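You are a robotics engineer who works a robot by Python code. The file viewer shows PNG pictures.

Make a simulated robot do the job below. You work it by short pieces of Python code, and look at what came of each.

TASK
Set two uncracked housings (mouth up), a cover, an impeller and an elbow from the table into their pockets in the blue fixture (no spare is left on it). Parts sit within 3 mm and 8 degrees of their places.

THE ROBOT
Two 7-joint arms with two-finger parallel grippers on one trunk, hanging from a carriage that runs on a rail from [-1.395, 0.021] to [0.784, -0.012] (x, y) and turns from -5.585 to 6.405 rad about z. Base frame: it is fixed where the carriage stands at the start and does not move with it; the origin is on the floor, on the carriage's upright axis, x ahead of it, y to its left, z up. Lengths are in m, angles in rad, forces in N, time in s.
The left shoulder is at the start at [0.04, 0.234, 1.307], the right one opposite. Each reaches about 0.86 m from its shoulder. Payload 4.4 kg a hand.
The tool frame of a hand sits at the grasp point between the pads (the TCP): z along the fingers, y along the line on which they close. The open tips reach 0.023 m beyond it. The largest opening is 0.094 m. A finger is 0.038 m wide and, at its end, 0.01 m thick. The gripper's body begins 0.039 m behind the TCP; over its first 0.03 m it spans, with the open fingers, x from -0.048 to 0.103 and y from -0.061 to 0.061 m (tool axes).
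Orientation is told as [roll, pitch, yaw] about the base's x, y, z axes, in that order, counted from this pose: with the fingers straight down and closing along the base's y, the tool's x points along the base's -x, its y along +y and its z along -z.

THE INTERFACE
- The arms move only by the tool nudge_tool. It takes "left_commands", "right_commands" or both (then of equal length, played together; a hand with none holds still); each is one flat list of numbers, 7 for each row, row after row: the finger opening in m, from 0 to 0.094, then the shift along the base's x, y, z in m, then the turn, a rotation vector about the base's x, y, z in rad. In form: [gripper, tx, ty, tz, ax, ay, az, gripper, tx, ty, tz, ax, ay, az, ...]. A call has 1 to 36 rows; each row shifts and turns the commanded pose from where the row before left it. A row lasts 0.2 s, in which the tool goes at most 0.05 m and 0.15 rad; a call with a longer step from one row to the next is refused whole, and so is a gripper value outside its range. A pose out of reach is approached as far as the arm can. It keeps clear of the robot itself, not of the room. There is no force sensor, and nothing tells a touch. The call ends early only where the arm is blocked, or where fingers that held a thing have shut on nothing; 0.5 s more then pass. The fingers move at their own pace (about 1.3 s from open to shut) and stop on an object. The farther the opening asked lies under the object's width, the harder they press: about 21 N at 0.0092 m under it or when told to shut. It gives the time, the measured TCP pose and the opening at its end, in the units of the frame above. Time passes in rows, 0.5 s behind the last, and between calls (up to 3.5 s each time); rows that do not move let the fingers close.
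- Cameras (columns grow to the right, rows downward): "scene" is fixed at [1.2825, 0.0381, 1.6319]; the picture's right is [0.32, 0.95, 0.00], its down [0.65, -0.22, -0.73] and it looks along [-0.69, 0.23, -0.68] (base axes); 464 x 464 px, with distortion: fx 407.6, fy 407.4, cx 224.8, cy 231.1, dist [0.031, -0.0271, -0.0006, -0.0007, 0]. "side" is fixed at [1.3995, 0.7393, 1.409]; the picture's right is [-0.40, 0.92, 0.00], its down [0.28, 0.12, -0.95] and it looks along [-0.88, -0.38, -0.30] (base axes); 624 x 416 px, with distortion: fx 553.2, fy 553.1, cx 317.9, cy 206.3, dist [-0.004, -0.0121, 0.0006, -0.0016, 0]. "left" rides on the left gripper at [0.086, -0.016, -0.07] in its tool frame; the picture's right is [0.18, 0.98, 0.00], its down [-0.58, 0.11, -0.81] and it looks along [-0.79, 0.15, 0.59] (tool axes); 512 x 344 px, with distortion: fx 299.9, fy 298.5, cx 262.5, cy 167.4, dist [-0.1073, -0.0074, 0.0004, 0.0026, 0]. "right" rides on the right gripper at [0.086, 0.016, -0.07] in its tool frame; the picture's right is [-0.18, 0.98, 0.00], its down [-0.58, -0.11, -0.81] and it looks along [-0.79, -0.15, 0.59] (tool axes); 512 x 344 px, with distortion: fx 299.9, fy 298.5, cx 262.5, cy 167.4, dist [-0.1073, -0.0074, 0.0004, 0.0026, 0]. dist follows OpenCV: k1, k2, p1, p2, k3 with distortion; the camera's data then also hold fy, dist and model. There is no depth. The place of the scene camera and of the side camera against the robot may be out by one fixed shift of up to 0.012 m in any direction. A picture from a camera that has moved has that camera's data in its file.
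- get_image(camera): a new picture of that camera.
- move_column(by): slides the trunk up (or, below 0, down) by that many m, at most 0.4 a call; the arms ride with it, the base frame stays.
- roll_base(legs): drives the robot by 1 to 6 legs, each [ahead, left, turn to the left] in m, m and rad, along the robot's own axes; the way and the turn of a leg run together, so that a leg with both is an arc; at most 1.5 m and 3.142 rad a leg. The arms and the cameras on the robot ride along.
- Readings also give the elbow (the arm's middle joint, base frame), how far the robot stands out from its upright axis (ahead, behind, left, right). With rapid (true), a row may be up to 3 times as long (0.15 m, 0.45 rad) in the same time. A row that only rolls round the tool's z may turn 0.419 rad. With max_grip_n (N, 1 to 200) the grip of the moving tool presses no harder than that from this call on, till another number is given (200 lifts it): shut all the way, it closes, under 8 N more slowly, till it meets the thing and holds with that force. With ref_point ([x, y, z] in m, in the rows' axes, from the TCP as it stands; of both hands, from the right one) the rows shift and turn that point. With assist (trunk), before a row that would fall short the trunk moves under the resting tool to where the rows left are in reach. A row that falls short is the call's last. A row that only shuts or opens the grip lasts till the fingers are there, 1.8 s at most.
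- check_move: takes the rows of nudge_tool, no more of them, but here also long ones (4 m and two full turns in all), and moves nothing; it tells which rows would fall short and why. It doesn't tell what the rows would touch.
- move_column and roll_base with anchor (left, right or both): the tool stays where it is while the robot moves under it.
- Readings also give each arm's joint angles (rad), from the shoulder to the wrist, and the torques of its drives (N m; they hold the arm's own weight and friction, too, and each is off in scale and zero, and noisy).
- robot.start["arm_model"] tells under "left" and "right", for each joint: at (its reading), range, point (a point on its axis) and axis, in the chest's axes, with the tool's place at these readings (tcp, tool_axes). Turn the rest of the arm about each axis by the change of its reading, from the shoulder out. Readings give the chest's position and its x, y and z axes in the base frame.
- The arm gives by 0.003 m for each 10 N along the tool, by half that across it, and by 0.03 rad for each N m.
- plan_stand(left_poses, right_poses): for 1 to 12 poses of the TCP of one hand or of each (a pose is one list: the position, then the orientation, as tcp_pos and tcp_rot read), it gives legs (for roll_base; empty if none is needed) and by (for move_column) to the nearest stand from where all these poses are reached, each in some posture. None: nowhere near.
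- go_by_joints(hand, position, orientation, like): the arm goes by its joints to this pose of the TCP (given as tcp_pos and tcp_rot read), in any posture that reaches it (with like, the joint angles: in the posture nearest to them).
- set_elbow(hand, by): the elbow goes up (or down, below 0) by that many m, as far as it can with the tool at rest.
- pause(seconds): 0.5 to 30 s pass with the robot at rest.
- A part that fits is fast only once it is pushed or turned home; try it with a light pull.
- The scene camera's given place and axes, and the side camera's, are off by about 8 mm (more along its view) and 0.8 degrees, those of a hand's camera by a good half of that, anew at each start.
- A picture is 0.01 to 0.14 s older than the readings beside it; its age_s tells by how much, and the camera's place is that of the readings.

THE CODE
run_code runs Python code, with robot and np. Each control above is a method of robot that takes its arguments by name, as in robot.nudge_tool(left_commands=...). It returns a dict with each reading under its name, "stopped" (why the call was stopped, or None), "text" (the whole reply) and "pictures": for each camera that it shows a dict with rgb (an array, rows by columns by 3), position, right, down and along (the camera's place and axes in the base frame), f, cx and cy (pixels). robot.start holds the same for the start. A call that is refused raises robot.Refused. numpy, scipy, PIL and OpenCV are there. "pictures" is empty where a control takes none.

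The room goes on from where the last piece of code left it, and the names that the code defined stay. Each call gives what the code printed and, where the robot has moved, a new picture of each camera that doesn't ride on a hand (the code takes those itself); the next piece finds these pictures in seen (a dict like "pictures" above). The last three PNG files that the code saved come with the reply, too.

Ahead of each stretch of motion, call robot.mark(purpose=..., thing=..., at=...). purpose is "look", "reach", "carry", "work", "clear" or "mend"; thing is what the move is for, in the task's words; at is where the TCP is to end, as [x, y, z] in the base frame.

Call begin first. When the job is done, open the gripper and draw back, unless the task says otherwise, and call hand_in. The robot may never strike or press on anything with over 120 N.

Request:
begin()

```text
The code runs in /workdir/runs/start0.
clock: 0.0
left_tcp_pos: [0.4061, 0.4875, 1.2507]
left_tcp_rot: [0.0, 0.002, 0.0]
left_opening: 0.0938
left_joint angles: [0.942, 1.36, -0.531, 1.906, 1.59, -2.011, 0.485]
left_joint torques: [11.83, 10.1, 7.44, 0.76, -0.03, -0.13, 0.0]
left_elbow: [0.1312, 0.5964, 1.2715]
right_tcp_pos: [0.6211, 0.007, 1.3542]
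right_tcp_rot: [0.0, 0.0, 0.0]
right_opening: 0.0938
right_joint angles: [1.829, 0.016, -1.353, 0.855, -1.515, 1.904, -2.265]
right_joint torques: [24.14, 1.38, 1.9, -0.4, -0.07, 0.27, 0.24]
right_elbow: [0.4037, -0.2076, 1.4083]
trunk travel left (down, up): [-0.444, 0.326]
robot x, y, heading: [-0.0, 0.0023, 0.001]
stands out: [0.676, 0.094, 0.671, 0.297]
chest position: [-0.0006, -0.0004, 1.3059]
chest axes: [[1.0, 0.0, 0.0], [0.0, 1.0, 0.0], [0.0, 0.0, 1.0]]
at 0 s; pictures: scene, side
```

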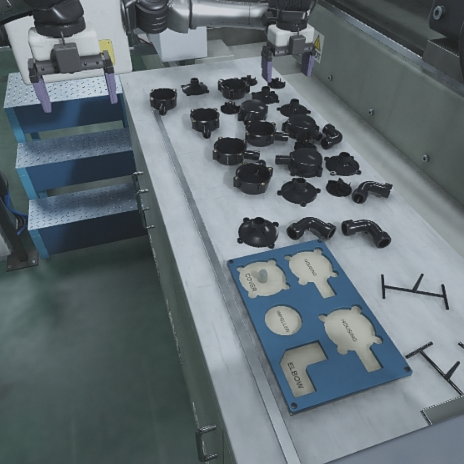

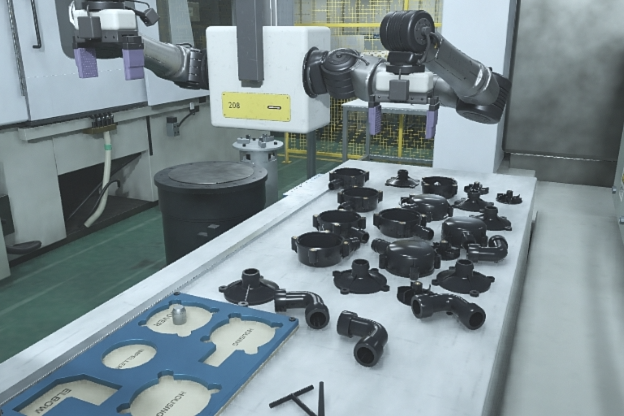

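```python
import numpy as np, cv2
from PIL import Image
print(robot.start.keys())
for k,v in robot.start.items():
    if k not in('pictures','text'): print(k,v)
P={}
for c in ['scene','side','left','right']:
    r=robot.get_image(camera=c)
    p=r['pictures'][c]; P[c]=p
    print(c,{k:v for k,v in p.items() if k!='rgb'})
def save(name,rgb,s=2,box=None):
    if box: rgb=rgb[box[1]:box[3],box[0]:box[2]]
    Image.fromarray(cv2.resize(np.ascontiguousarray(rgb),None,fx=s,fy=s,interpolation=cv2.INTER_CUBIC)).save(name)
save('scene.png',P['scene']['rgb'],3)
save('left.png',P['left']['rgb'],2)
save('right.png',P['right']['rgb'],2)
```

```text
dict_keys(['stopped', 'text', 'clock', 'left_tcp_pos', 'left_tcp_rot', 'left_opening', 'left_joint angles', 'left_joint torques', 'left_elbow', 'right_tcp_pos', 'right_tcp_rot', 'right_opening', 'right_joint angles', 'right_joint torques', 'right_elbow', 'trunk travel left (down, up)', 'robot x, y, heading', 'stands out', 'chest position', 'chest axes', 'pictures', 'arm_model'])
stopped None
clock 0.0
left_tcp_pos [0.4061, 0.4875, 1.2507]
left_tcp_rot [0.0, 0.002, 0.0]
left_opening 0.0938
left_joint angles [0.942, 1.36, -0.531, 1.906, 1.59, -2.011, 0.485]
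left_joint torques [11.83, 10.1, 7.44, 0.76, -0.03, -0.13, 0.0]
left_elbow [0.1312, 0.5964, 1.2715]
right_tcp_pos [0.6211, 0.007, 1.3542]
right_tcp_rot [0.0, 0.0, 0.0]
right_opening 0.0938
right_joint angles [1.829, 0.016, -1.353, 0.855, -1.515, 1.904, -2.265]
right_joint torques [24.14, 1.38, 1.9, -0.4, -0.07, 0.27, 0.24]
right_elbow [0.4037, -0.2076, 1.4083]
trunk travel left (down, up) [-0.444, 0.326]
robot x, y, heading [-0.0, 0.0023, 0.001]
stands out [0.676, 0.094, 0.671, 0.297]
chest position [-0.0006, -0.0004, 1.3059]
chest axes [[1.0, 0.0, 0.0], [0.0, 1.0, 0.0], [0.0, 0.0, 1.0]]
arm_model {'left': {'at': [0.94318, 1.35891, -0.53093, 1.9066, 1.59034, -2.0101, 0.48607], 'range': [[-1.15192, 2.96706], [-0.40143, 2.56563], [-2.56563, 2.56563], [0.03491, 2.51327], [-2.86234, 2.86234], [-2.00713, 2.00713], [-3.00197, 3.00197]], 'point': [[0.04, 0.1614, 0.0], [0.04, 0.2343, 0.0], [0.0591, 0.3442, -0.0139], [0.1321, 0.5971, -0.0335], [0.2298, 0.5809, 0.0114], [0.407, 0.4873, 0.1055], [0.407, 0.4873, 0.0505]], 'axis': [[0.0, -1.0, 0.0], [0.5872, 0.0, 0.8094], [-0.1702, -0.9776, 0.1235], [0.3851, -0.1813, -0.9049], [-0.8003, 0.4227, -0.4253], [-0.4671, -0.8842, 0.0], [0.0, 0.0, 1.0]], 'slides': [False, False, False, False, False, False, False], 'tcp': [0.407, 0.4873, -0.0565], 'tool_axes': [[-1.0, -0.0001, 0.0], [-0.0001, 1.0, 0.0], [0.0, 0.0, -1.0]]}, 'right': {'at': [1.82841, 0.01606, -1.35333, 0.85504, -1.51495, 1.90468, -2.26474], 'range': [[-1.15192, 2.96706], [-0.40143, 2.56563], [-2.56563, 2.56563], [0.03491, 2.51327], [-2.86234, 2.86234], [-2.00713, 2.00713], [-3.00197, 3.00197]], 'point': [[0.04, -0.1614, 0.0], [0.04, -0.2344, 0.0], [0.1486, -0.2362, 0.0286], [0.4008, -0.2098, 0.1021], [0.4874, -0.1546, 0.1379], [0.6212, 0.0061, 0.2104], [0.6212, 0.0061, 0.1554]],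 'axis': [[0.0, -1.0, 0.0], [0.2548, 0.0, -0.967], [0.9669, -0.0161, 0.2548], [-0.2522, -0.2158, 0.9433], [0.6044, 0.7262, 0.3277], [-0.7686, 0.6397, 0.0001], [-0.0001, 0.0001, -1.0]], 'slides': [False, False, False, False, False, False, False], 'tcp': [0.6212, 0.0061, 0.0484], 'tool_axes': [[-1.0, 0.0001, 0.0001], [0.0001, 1.0, 0.0001], [-0.0001, 0.0001, -1.0]]}}
scene {'position': array([1.2825, 0.0381, 1.6319]), 'right': array([0.318 , 0.9481, 0.    ]), 'down': array([ 0.6487, -0.2176, -0.7293]), 'along': array([-0.6914,  0.2319, -0.6842]), 'f': 407.6, 'cx': 224.8, 'cy': 231.1, 'fy': 407.4, 'dist': array([ 0.031 , -0.0271, -0.0006, -0.0007,  0.    ]), 'model': 'radial', 'age_s': 0.035}
side {'position': array([1.3995, 0.7393, 1.409 ]), 'right': array([-0.395 ,  0.9187,  0.    ]), 'down': array([ 0.2754,  0.1184, -0.954 ]), 'along': array([-0.8765, -0.3768, -0.2997]), 'f': 553.2, 'cx': 317.9, 'cy': 206.3, 'fy': 553.1, 'dist': array([-0.004 , -0.0121,  0.0006, -0.0016,  0.    ]), 'model': 'radial', 'age_s': 0.041}
left {'position': array([0.3217, 0.4722, 1.3182]), 'right': array([-1.837e-01,  9.830e-01,  1.000e-04]), 'down': array([0.5827, 0.1088, 0.8053]), 'along': array([ 0.7916,  0.148 , -0.5928]), 'f': 299.9, 'cx': 262.5, 'cy': 167.4, 'fy': 298.5, 'dist': array([-0.1073, -0.0074,  0.0004,  0.0026,  0.    ]), 'model': 'radial', 'age_s': 0.012}
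right {'position': array([0.5368, 0.0225, 1.4251]), 'right': array([ 0.1834,  0.9831, -0.001 ]), 'down': array([ 0.5819, -0.1077,  0.8062]), 'along': array([ 0.7924, -0.1484, -0.5918]), 'f': 299.9, 'cx': 262.5, 'cy': 167.4, 'fy': 298.5, 'dist': array([-0.1073, -0.0074,  0.0004,  0.0026,  0.    ]), 'model': 'radial', 'age_s': 0.041}
at 0 s; pictures: scene.png, left.png, right.png
```

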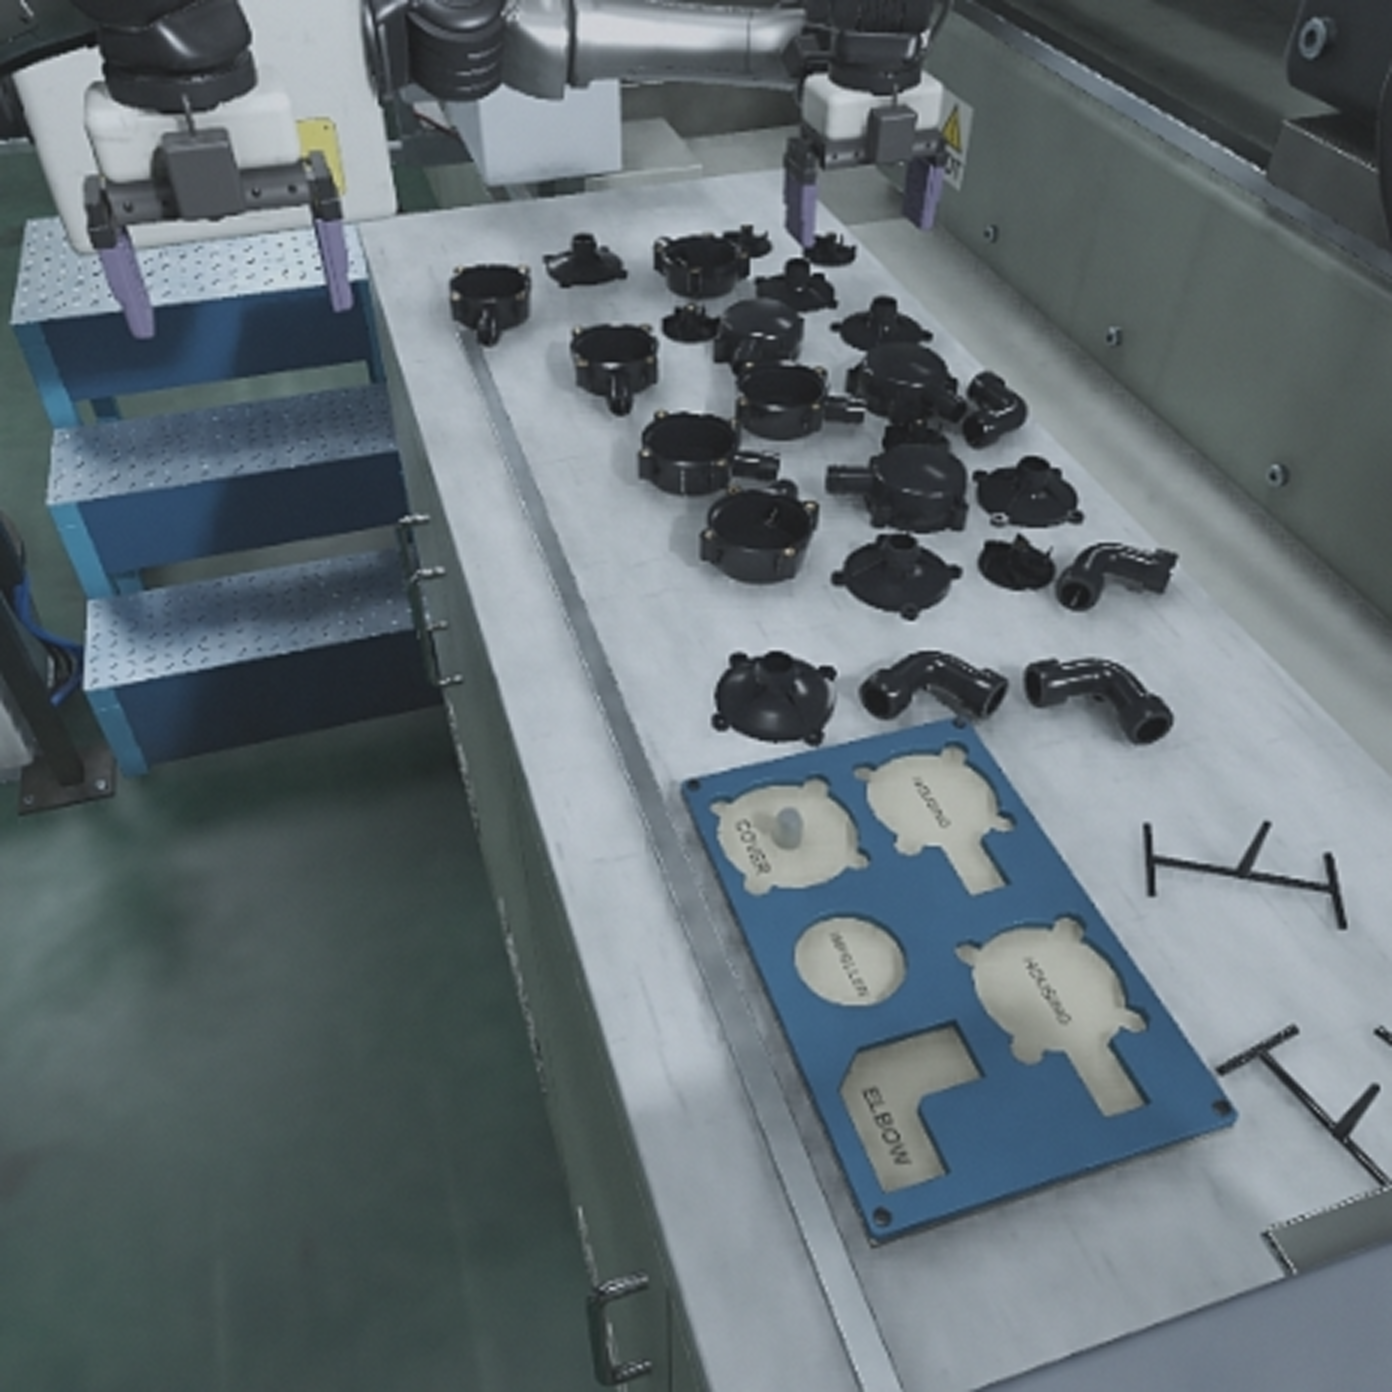

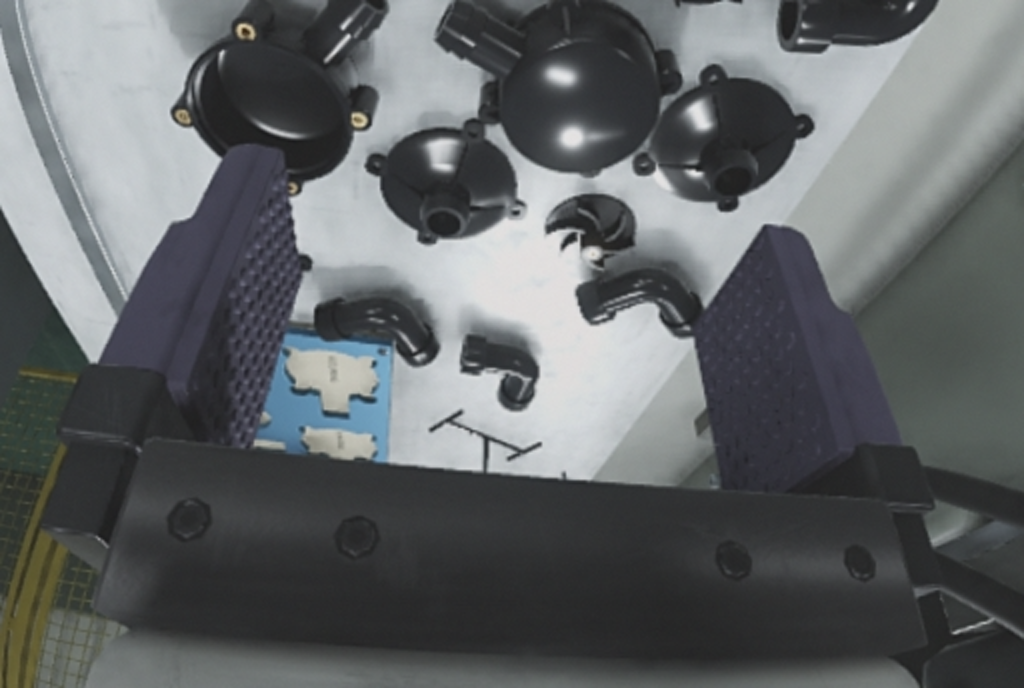

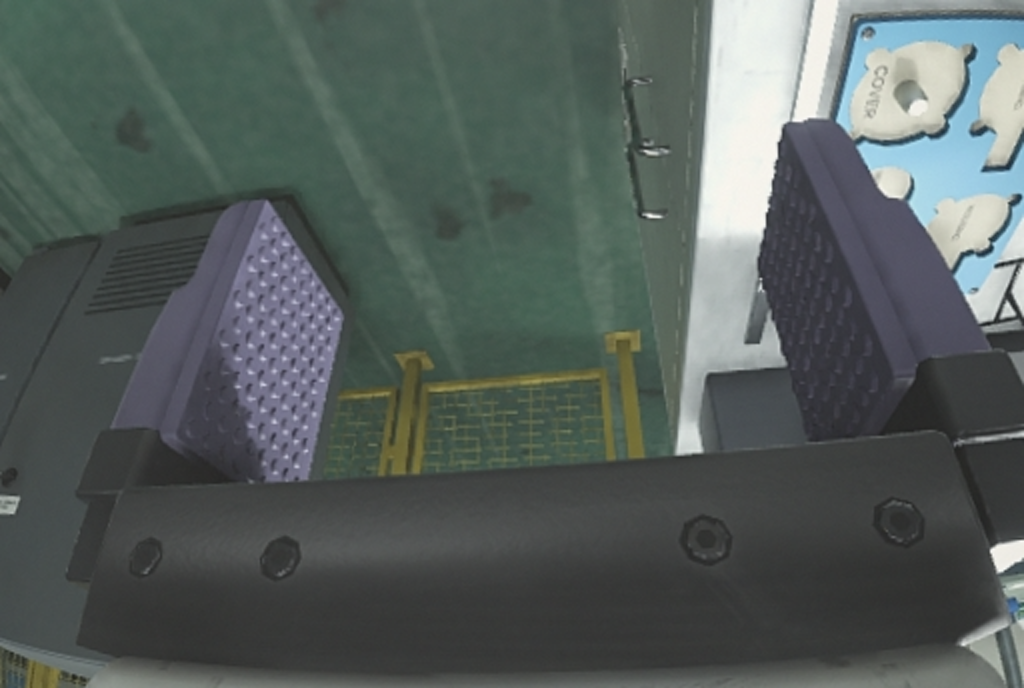

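```python
def K(p): return np.array([[p['f'],0,p['cx']],[0,p['fy'],p['cy']],[0,0,1.]])
def Rc(p):
    R=np.array([p['right'],p['down'],p['along']],float)
    U,_,V=np.linalg.svd(R); return U@V
def ray(p,uv):
    uv=np.array(uv,float).reshape(-1,1,2)
    n=cv2.undistortPointsIter(uv,K(p),np.array(p['dist'],float),None,None,(3,50,1e-9)).reshape(-1,2)
    d=np.c_[n,np.ones(len(n))]@Rc(p)
    return d/np.linalg.norm(d,axis=1,keepdims=True)
def onz(p,uv,z):
    d=ray(p,uv); o=np.array(p['position'])
    return o+d*((z-o[2])/d[:,2])[:,None]
def proj(p,X):
    X=np.array(X,float).reshape(-1,3)
    c=(X-np.array(p['position']))@Rc(p).T
    x=c[:,0]/c[:,2]; y=c[:,1]/c[:,2]; r2=x*x+y*y
    k1,k2,p1,p2,k3=p['dist']
    s=1+k1*r2+k2*r2**2+k3*r2**3
    xd=x*s+2*p1*x*y+p2*(r2+2*x*x); yd=y*s+p1*(r2+2*y*y)+2*p2*x*y
    out=np.c_[p['f']*xd+p['cx'],p['fy']*yd+p['cy']]
    out[(c[:,2]<=0)|(r2>2.2)]=-1e4
    return out
def tri(obs):
    A=np.zeros((3,3));b=np.zeros(3)
    for p,uv in obs:
        d=ray(p,uv)[0];M=np.eye(3)-np.outer(d,d);A+=M;b+=M@np.array(p['position'])
    X=np.linalg.solve(A,b)
    return X,[np.round(proj(p,X)[0]-np.array(uv),1) for p,uv in obs]
def avgimg(c,n=8):
    ims=[]
    for i in range(n):
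        p=robot.get_image(camera=c)['pictures'][c]; ims.append(p['rgb'].astype(float))
    q=dict(p); q['rgbf']=np.mean(ims,0); q['rgb']=np.clip(q['rgbf']+.5,0,255).astype(np.uint8); q['sd']=np.std(ims,0).mean()
    return q
for c in P: P[c]=avgimg(c,4); print(c,P[c]['sd'])
print(robot.get_image(camera='side')['text'])
def gam(rgb,g=0.6): return (255*(rgb/255.)**g).astype(np.uint8)
save('side.png',gam(P['side']['rgb']),4,(200,150,550,380))
save('side2.png',P['side']['rgb'],4,(0,270,330,416))
save('scene.png',gam(P['scene']['rgb']),5,(135,60,410,260))
```

```text
scene 0.6034746726485996
side 0.6038158719489136
left 5.7537900479353725
right 3.075133250604565
taken
at 0 s; pictures: side.png, side2.png, scene.png
```

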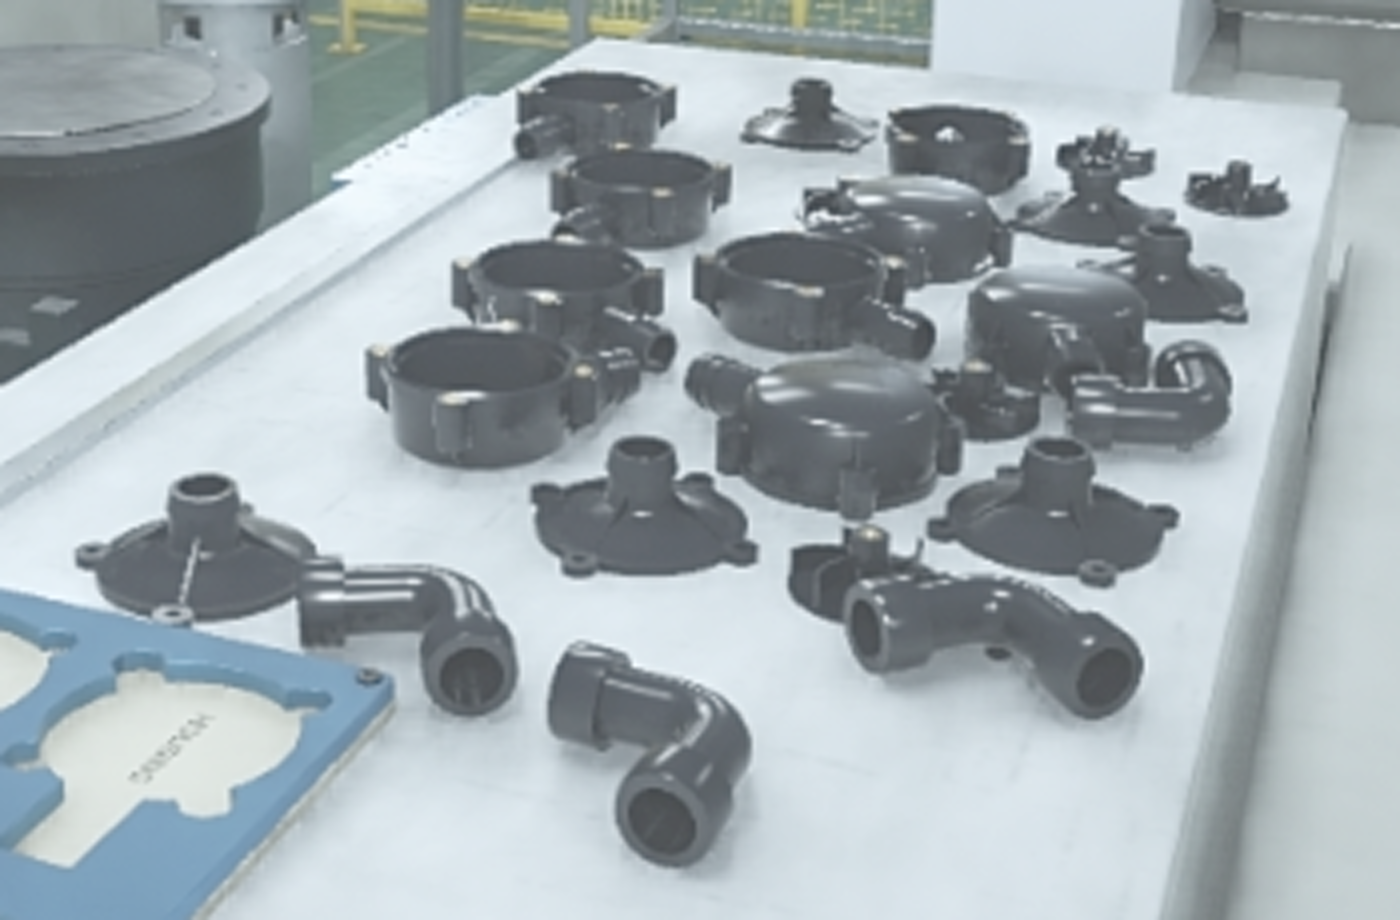

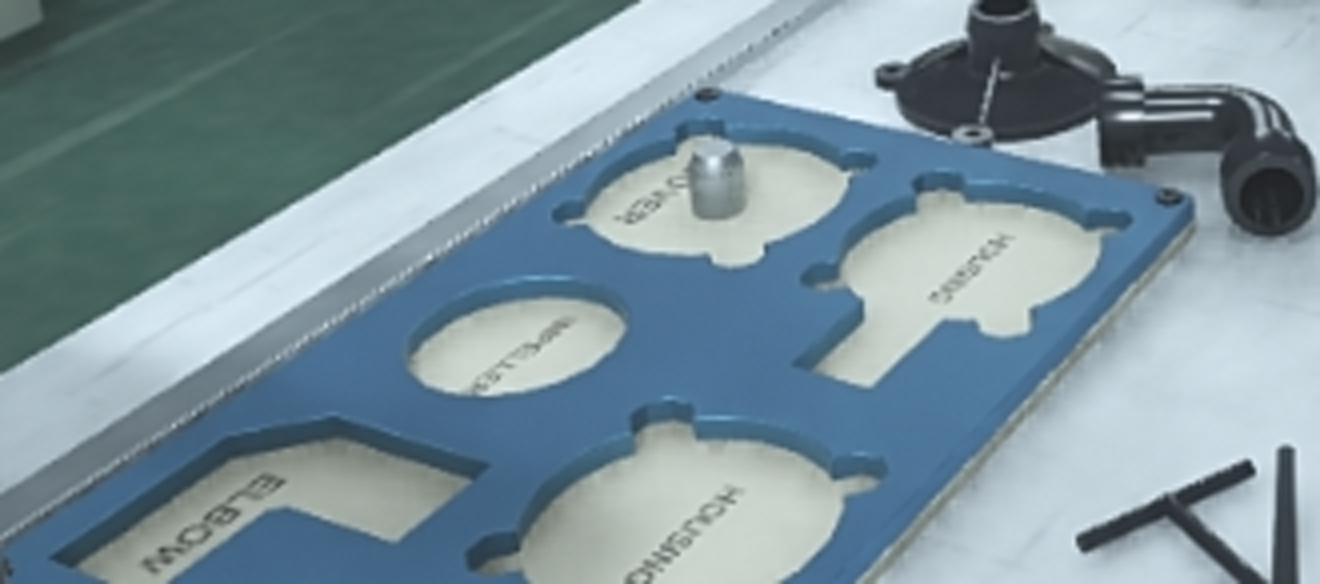

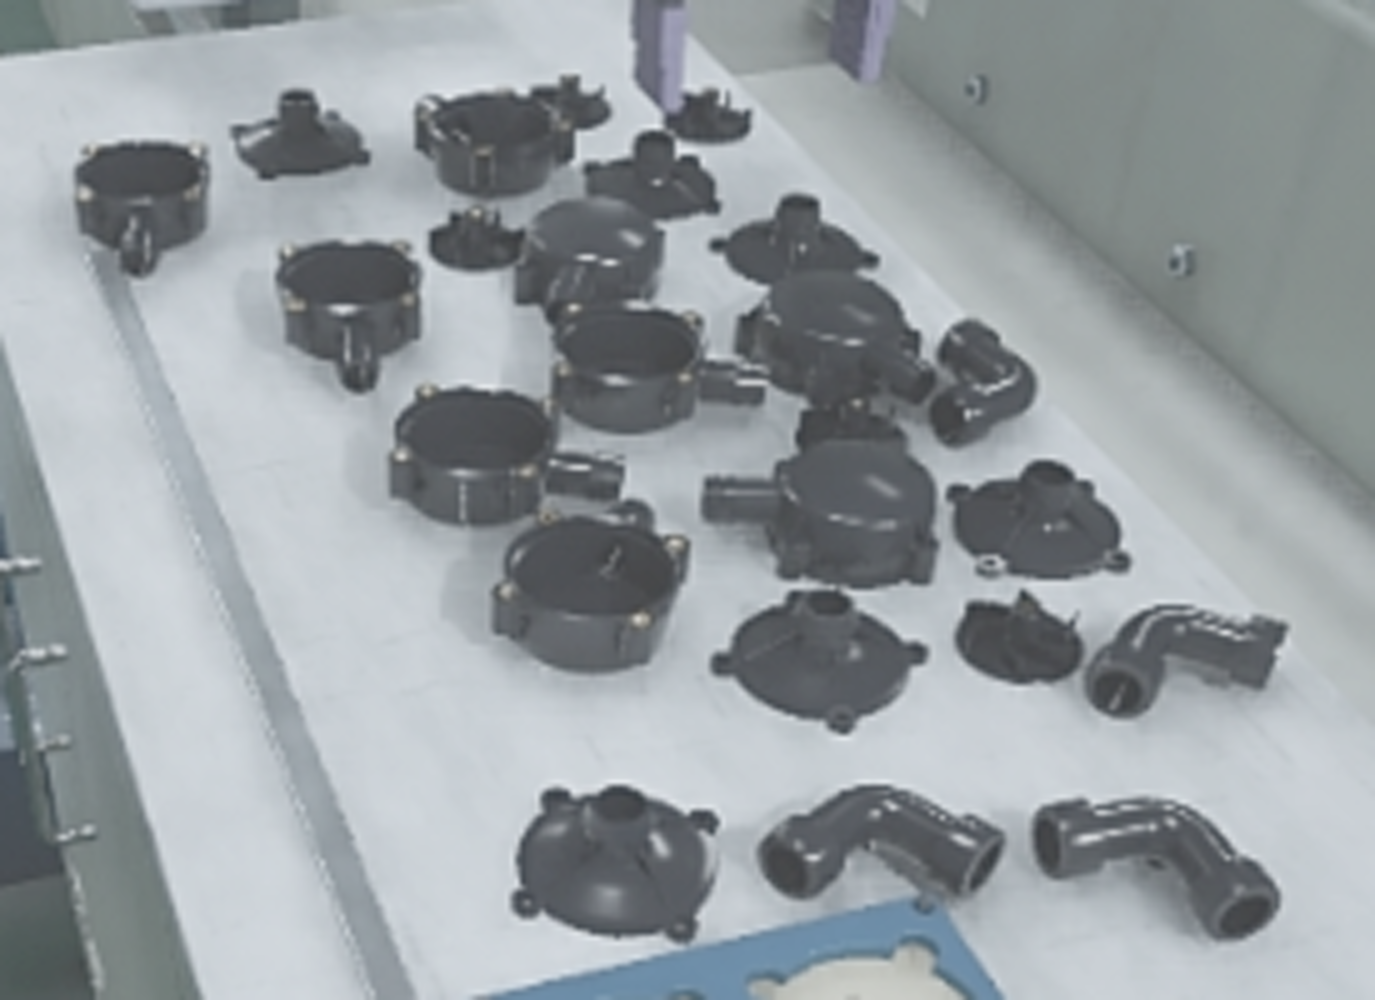

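```python
S,D,L,Rr=P['scene'],P['side'],P['left'],P['right']
def u(x,y,s,o=(0,0)): return ((x+.5)/s-.5+o[0],(y+.5)/s-.5+o[1])
print('screw A',tri([(S,u(692,785,3)),(D,u(708,94,4,(0,270))),(Rr,u(868,33,2))]))
print('screw A',tri([(S,u(692,785,3)),(D,u(708,94,4,(0,270)))]))
print('screw B',tri([(S,u(959,722,3)),(D,u(1168,196,4,(0,270))),(L,u(383,351,2))]))
print('screw B',tri([(S,u(959,722,3)),(D,u(1168,196,4,(0,270)))]))
so=(135,60);do=(200,150)
print('cover1 top',tri([(S,u(620,803,5,so)),(D,u(203,486,4,do))]))
print('cover2 top',tri([(S,u(829,602,5,so)),(D,u(642,447,4,do)),(L,u(443,222,2))]))
print('cover3 top',tri([(S,u(1048,473,5,so)),(D,u(1058,448,4,do)),(L,u(733,181,2))]))
print('H1 insert',tri([(S,u(676,545,5,so)),(D,u(585,373,4,do)),(L,u(360,120,2))]))
print('H1 insert',tri([(S,u(640,621,5,so)),(D,u(452,398,4,do)),(L,u(292,187,2))]))
print('H1 insert',tri([(S,u(505,593,5,so)),(D,u(378,351,4,do)),(L,u(183,116,2))]))
print('H1 insert',tri([(S,u(548,518,5,so)),(D,u(510,327,4,do)),(L,u(246,31,2))]))
print('imp top',tri([(D,u(868,532,4,do)),(L,u(593,254,2))]))
print('pin top',tri([(D,u(714,146,4,(0,270))),(Rr,u(917,106,2)),(S,u(789,815,3))]))
save('left.png',gam(P['left']['rgb']),4,(70,0,430,240))
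```

```text
screw A (array([0.76272172, 0.22443891, 1.02323833]), [array([0.1, 2.7]), array([-0.1, -2.8]), array([ 1.6, -1.7])])
screw A (array([0.75920123, 0.22502185, 1.02092703]), [array([-0.2,  2.2]), array([ 1.7, -2.3])])
screw B (array([0.76204856, 0.42655101, 1.02124767]), [array([0.8, 1.7]), array([ 1.4, -2.5]), array([-1. , -0.7])])
screw B (array([0.76004563, 0.42550536, 1.019542  ]), [array([-0.2,  1.7]), array([ 1.4, -2.2])])
cover1 top (array([0.68416006, 0.31524495, 1.04359679]), [array([-0.2,  1.9]), array([ 1.4, -2.2])])
cover2 top (array([0.58013952, 0.4670395 , 1.04445412]), [array([0.2, 1.3]), array([ 1.5, -1.6]), array([-1.5, -0.3])])
cover3 top (array([0.51406819, 0.62711135, 1.04553566]), [array([0.7, 0.8]), array([ 0.7, -1.9]), array([-1.5, -1.6])])
H1 insert (array([0.51344877, 0.41659397, 1.0455503 ]), [array([0.7, 1.1]), array([ 1.4, -1.1]), array([-3.1, -0.8])])
H1 insert (array([0.56672673, 0.37485408, 1.04568877]), [array([0.6, 1.2]), array([ 1.9, -0.8]), array([-3.3, -0. ])])
H1 insert (array([0.52574846, 0.31983876, 1.04555346]), [array([0.1, 1.6]), array([ 2.2, -0.8]), array([-3.3,  0.7])])
H1 insert (array([0.47143217, 0.36294819, 1.04578759]), [array([0.3, 1.3]), array([ 1.6, -1. ]), array([-3.1, -0.1])])
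imp top (array([0.60379148, 0.56956566, 1.03176808]), [array([ 1.3, -0. ]), array([-1.5, -0. ])])
pin top (array([0.81906184, 0.27017081, 1.03709691]), [array([-0.4, -3. ]), array([ 2.1, -1.7]), array([0. , 2.9])])
at 0 s; pictures: left.png
```

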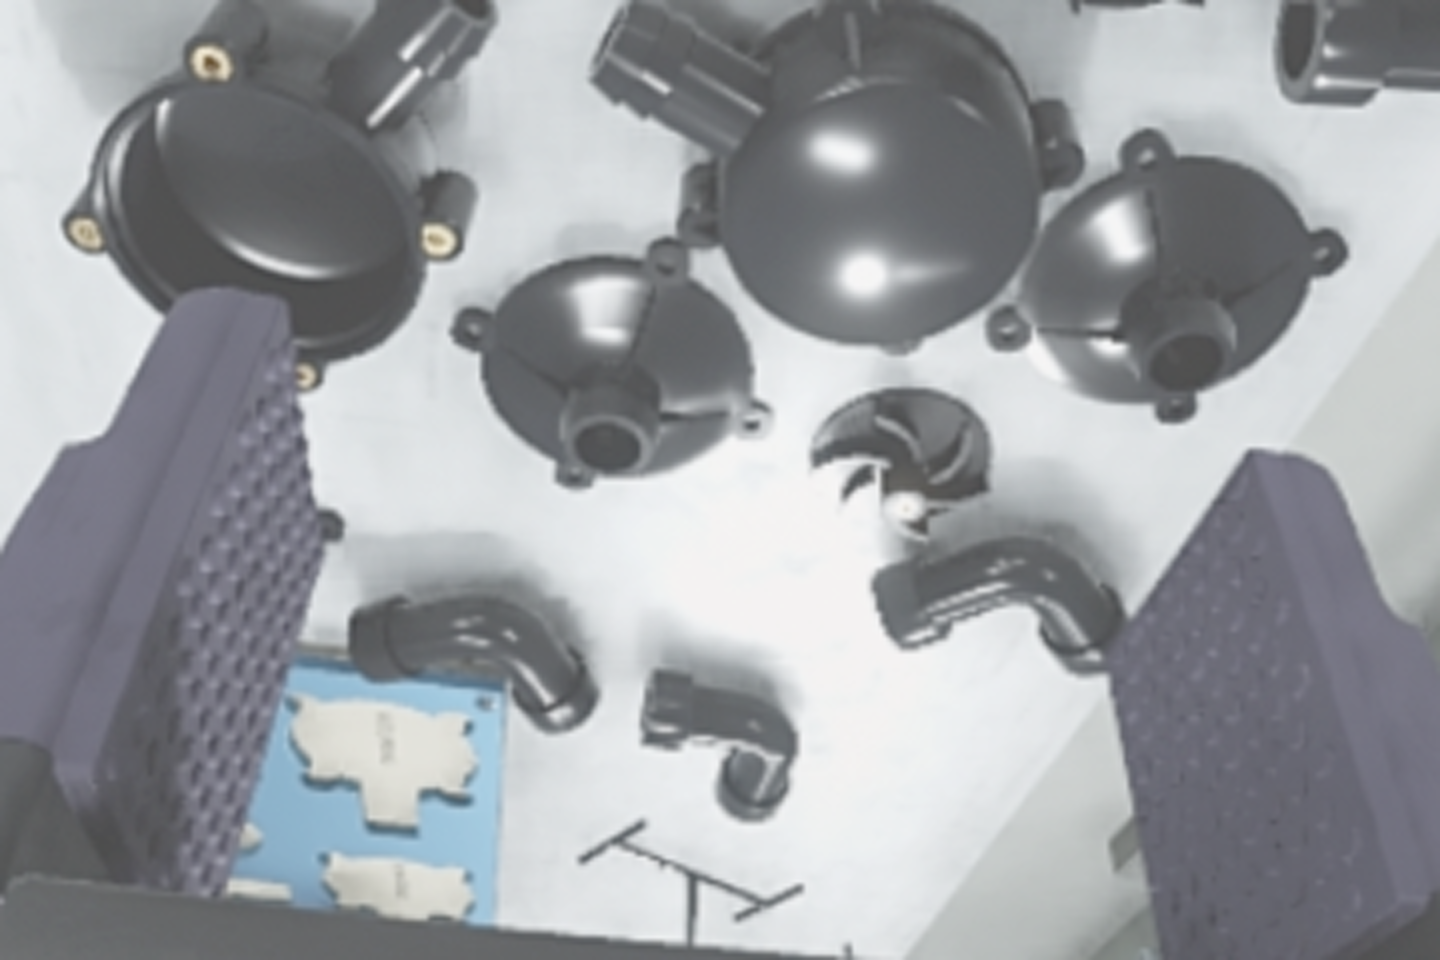

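```python
def ortho(p,z,xr,yr,res=0.0005,g=0.7,grid=0.05,src=None):
    # picture: columns = +x, rows = -y (y up)
    xs=np.arange(xr[0],xr[1],res); ys=np.arange(yr[1],yr[0],-res)
    X,Y=np.meshgrid(xs,ys)
    uv=proj(p,np.c_[X.ravel(),Y.ravel(),np.full(X.size,z)]).astype(np.float32)
    im=cv2.remap(p['rgb'] if src is None else src,uv[:,0].reshape(X.shape),uv[:,1].reshape(X.shape),cv2.INTER_CUBIC)
    im=np.ascontiguousarray(gam(im,g))
    if grid:
        o=im.copy()
        for x in np.arange(np.ceil(xr[0]/grid)*grid,xr[1],grid):
            c=int(round((x-xr[0])/res)); cv2.line(o,(c,0),(c,im.shape[0]),(255,255,0),1); cv2.putText(im,'%.2f'%x,(c+2,12),0,0.4,(255,0,0),1); cv2.putText(o,'%.2f'%x,(c+2,12),0,0.4,(255,0,0),1)
        for y in np.arange(np.ceil(yr[0]/grid)*grid,yr[1],grid):
            r=int(round((yr[1]-y)/res)); cv2.line(o,(0,r),(im.shape[1],r),(255,255,0),1); cv2.putText(im,'%.2f'%y,(2,r-2),0,0.4,(255,0,0),1); cv2.putText(o,'%.2f'%y,(2,r-2),0,0.4,(255,0,0),1)
        im=cv2.addWeighted(im,.7,o,.3,0)
    return im
Image.fromarray(ortho(S,1.03,(-0.15,1.15),(0.1,0.8),0.001)).save('o1.png')
Image.fromarray(ortho(S,1.02,(0.62,1.1),(0.18,0.62),0.0004)).save('o2.png')
```

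```text
at 0 s; pictures: o1.png, o2.png
```

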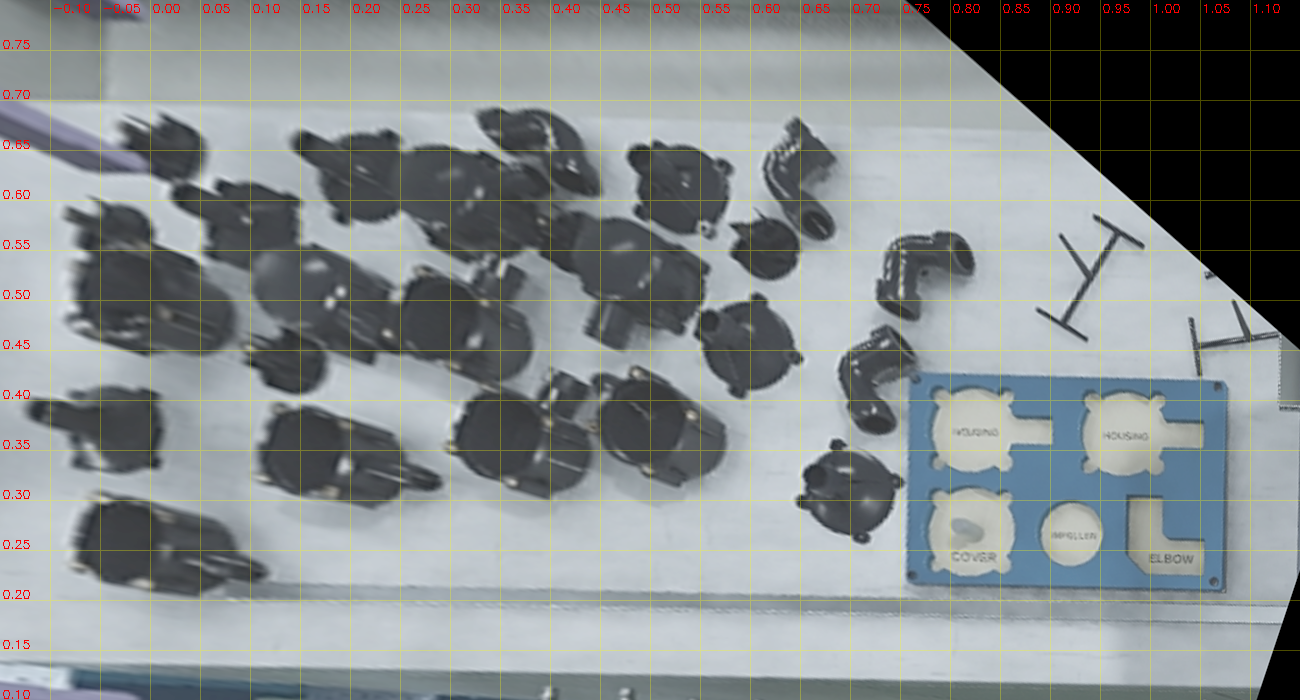

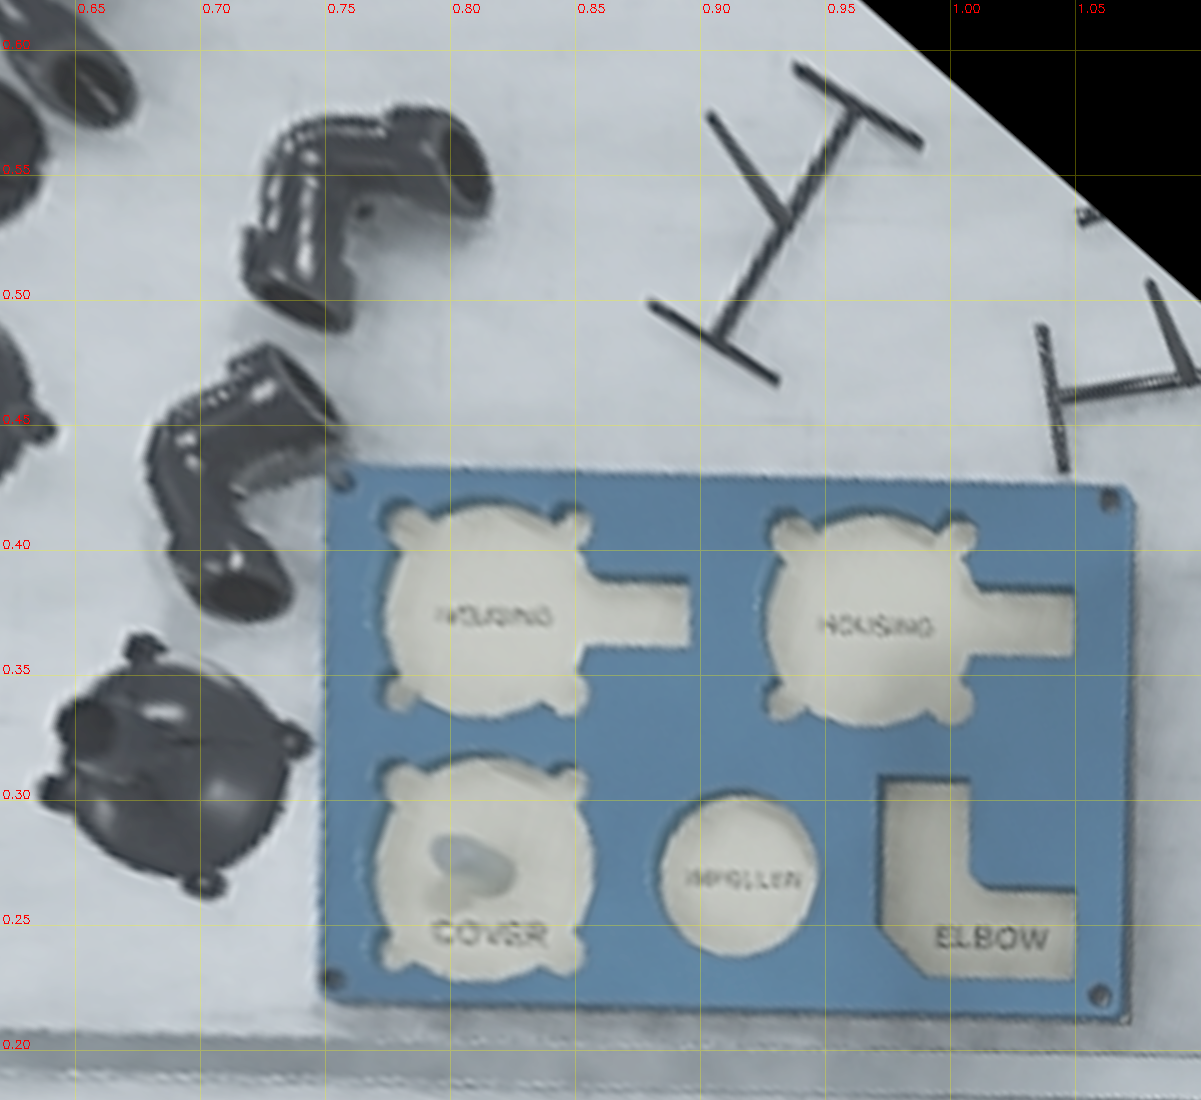

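```python
H={'H1':(0.519,0.368),'H2':(0.385,0.35),'H3':(0.33,0.465),'H4':(0.2,0.335),'H5':(0.03,0.25),'H6':(0.03,0.49),'D1':(0.49,0.52),'D2':(0.33,0.6),'D3':(0.2,0.5)}
def crop(p,X,half,size=440,lo=20,hi=130):
    uv=proj(p,X)[0]; d=np.dot(np.array(X)-p['position'],p['along']); hp=half/d*p['f']
    s=size/(2*hp)
    M=np.array([[s,0,size/2-s*uv[0]],[0,s,size/2-s*uv[1]]])
    im=cv2.warpAffine(p.get('rgbf',p['rgb']).astype(np.float32),M,(size,size),flags=cv2.INTER_LANCZOS4)
    return np.ascontiguousarray((np.clip((im-lo)/(hi-lo),0,1)*255).astype(np.uint8))
def sheet(names,fn):
    rows=[]
    for p in (S,D):
        row=[]
        for n in names:
            im=crop(p,[*H[n],1.028],0.07); cv2.putText(im,n,(5,20),0,0.7,(255,0,0),2); row.append(im)
        rows.append(np.hstack(row))
    Image.fromarray(np.vstack(rows)).save(fn)
sheet(['H1','H2','H3'],'a.png'); sheet(['H4','H5','H6'],'b.png')
save('c.png',(np.clip((L['rgbf']-10)/140,0,1)*255).astype(np.uint8),5,(75,0,355,110))
```

```text
at 0 s; pictures: a.png, b.png, c.png
```

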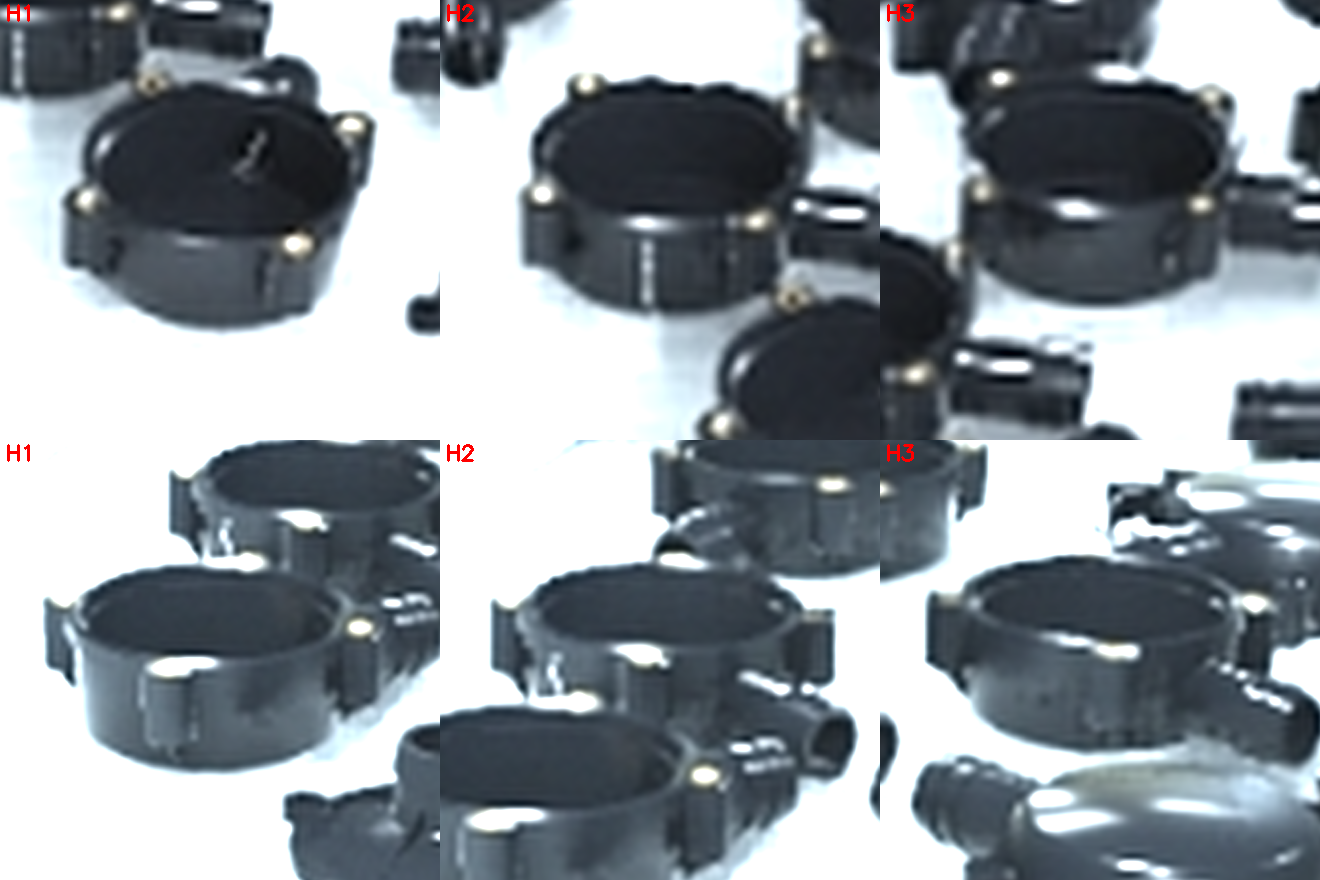

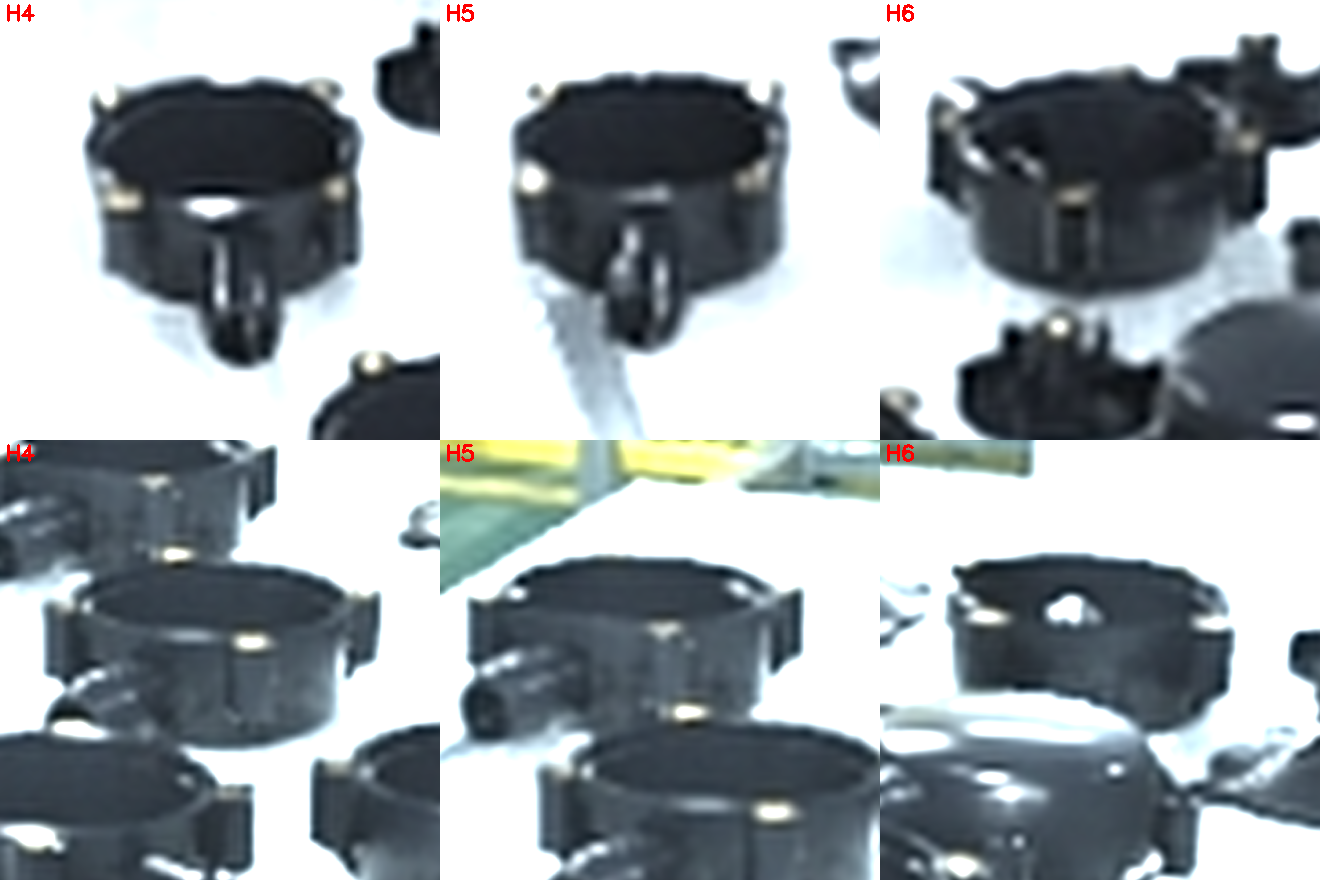

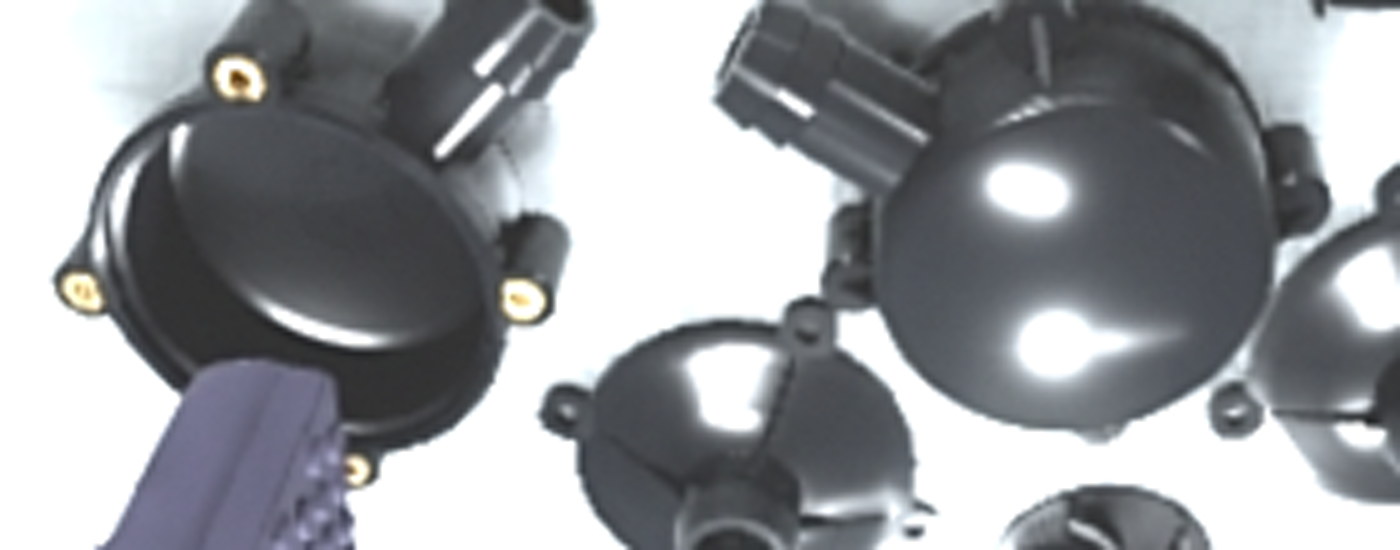

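```python
from scipy.spatial.transform import Rotation as Rot
from scipy.optimize import least_squares
import time
t=time.time(); L=avgimg('left',24); print(time.time()-t)
r=robot.get_image(camera='left'); print([k for k in r.keys()])
R0=np.diag([-1.,1,-1])
def Rtool(rpy): return Rot.from_euler('xyz',rpy).as_matrix()@R0
# nominal mount from the readings
Rt=Rtool(robot.start['left_tcp_rot'])
print(Rc(L)@Rt, Rc(Rr)@R0)
CAMT=np.array([0.086,-0.016,-0.07])
al=np.array([-0.792,0.1482,0.5923]); al/=np.linalg.norm(al); ri=np.array([0.1836,0.983,0]); ri-=al*(ri@al); ri/=np.linalg.norm(ri)
CAMR=np.array([ri,np.cross(al,ri),al]); print(CAMR)
def camat(pos,R,dt=np.zeros(3),dr=np.zeros(3),base=None):
    p=dict(L if base is None else base)
    M=CAMR@Rot.from_rotvec(dr).as_matrix().T@R.T
    p['position']=np.array(pos)+R@(CAMT+dt); p['right'],p['down'],p['along']=M
    return p
def draw(im,p,pts,s,o=(0,0),col=(255,0,0),closed=False,th=1):
    uv=(proj(p,pts)-np.array(o)+.5)*s-.5
    ok=(np.abs(uv)<6000).all(1)
    n=len(uv)
    for i in range(n if closed else n-1):
        j=(i+1)%n
        if ok[i] and ok[j]: cv2.line(im,tuple(np.round(uv[i]*16).astype(int).tolist()),tuple(np.round(uv[j]*16).astype(int).tolist()),col,th,cv2.LINE_AA,4)
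def up(p,s,box=None,g=0.6,lo=0,hi=255):
    a=p.get('rgbf',p['rgb']).astype(np.float32)
    if box: a=a[box[1]:box[3],box[0]:box[2]]
    a=cv2.resize(np.ascontiguousarray(a),None,fx=s,fy=s,interpolation=cv2.INTER_CUBIC)
    return np.ascontiguousarray((np.clip((a-lo)/(hi-lo),0,1)**g*255).astype(np.uint8))
pt=camat(np.zeros(3),np.eye(3))
for nm,box in (('a.png',(20,60,180,250)),('b.png',(330,95,490,285))):
    im=up(L,6,box,0.8,20,130)
    for sg in(-1,1):
        draw(im,pt,[[.019,sg*.047,-.039],[.019,sg*.047,0],[.019,sg*.047,.023],[-.019,sg*.047,.023],[-.019,sg*.047,0],[-.019,sg*.047,-.039]],6,box[:2])
    Image.fromarray(im).save(nm)
```

```text
7.466423511505127
['stopped', 'text', 'taken', 'pictures']
[[ 1.83696524e-01  9.82982970e-01  2.60629596e-04]
 [-5.81126285e-01  1.08812748e-01 -8.06506061e-01]
 [-7.92810083e-01  1.48000901e-01  5.91225765e-01]] [[-0.18336853  0.98304373  0.00100613]
 [-0.5818602  -0.10771014 -0.80612482]
 [-0.79234758 -0.14840335  0.59174467]]
[[ 1.83813549e-01  9.82961115e-01 -1.59558364e-04]
 [-5.82217970e-01  1.08743865e-01 -8.05727626e-01]
 [-7.91981575e-01  1.48196552e-01  5.92286221e-01]]
at 0 s; pictures: a.png, b.png
```

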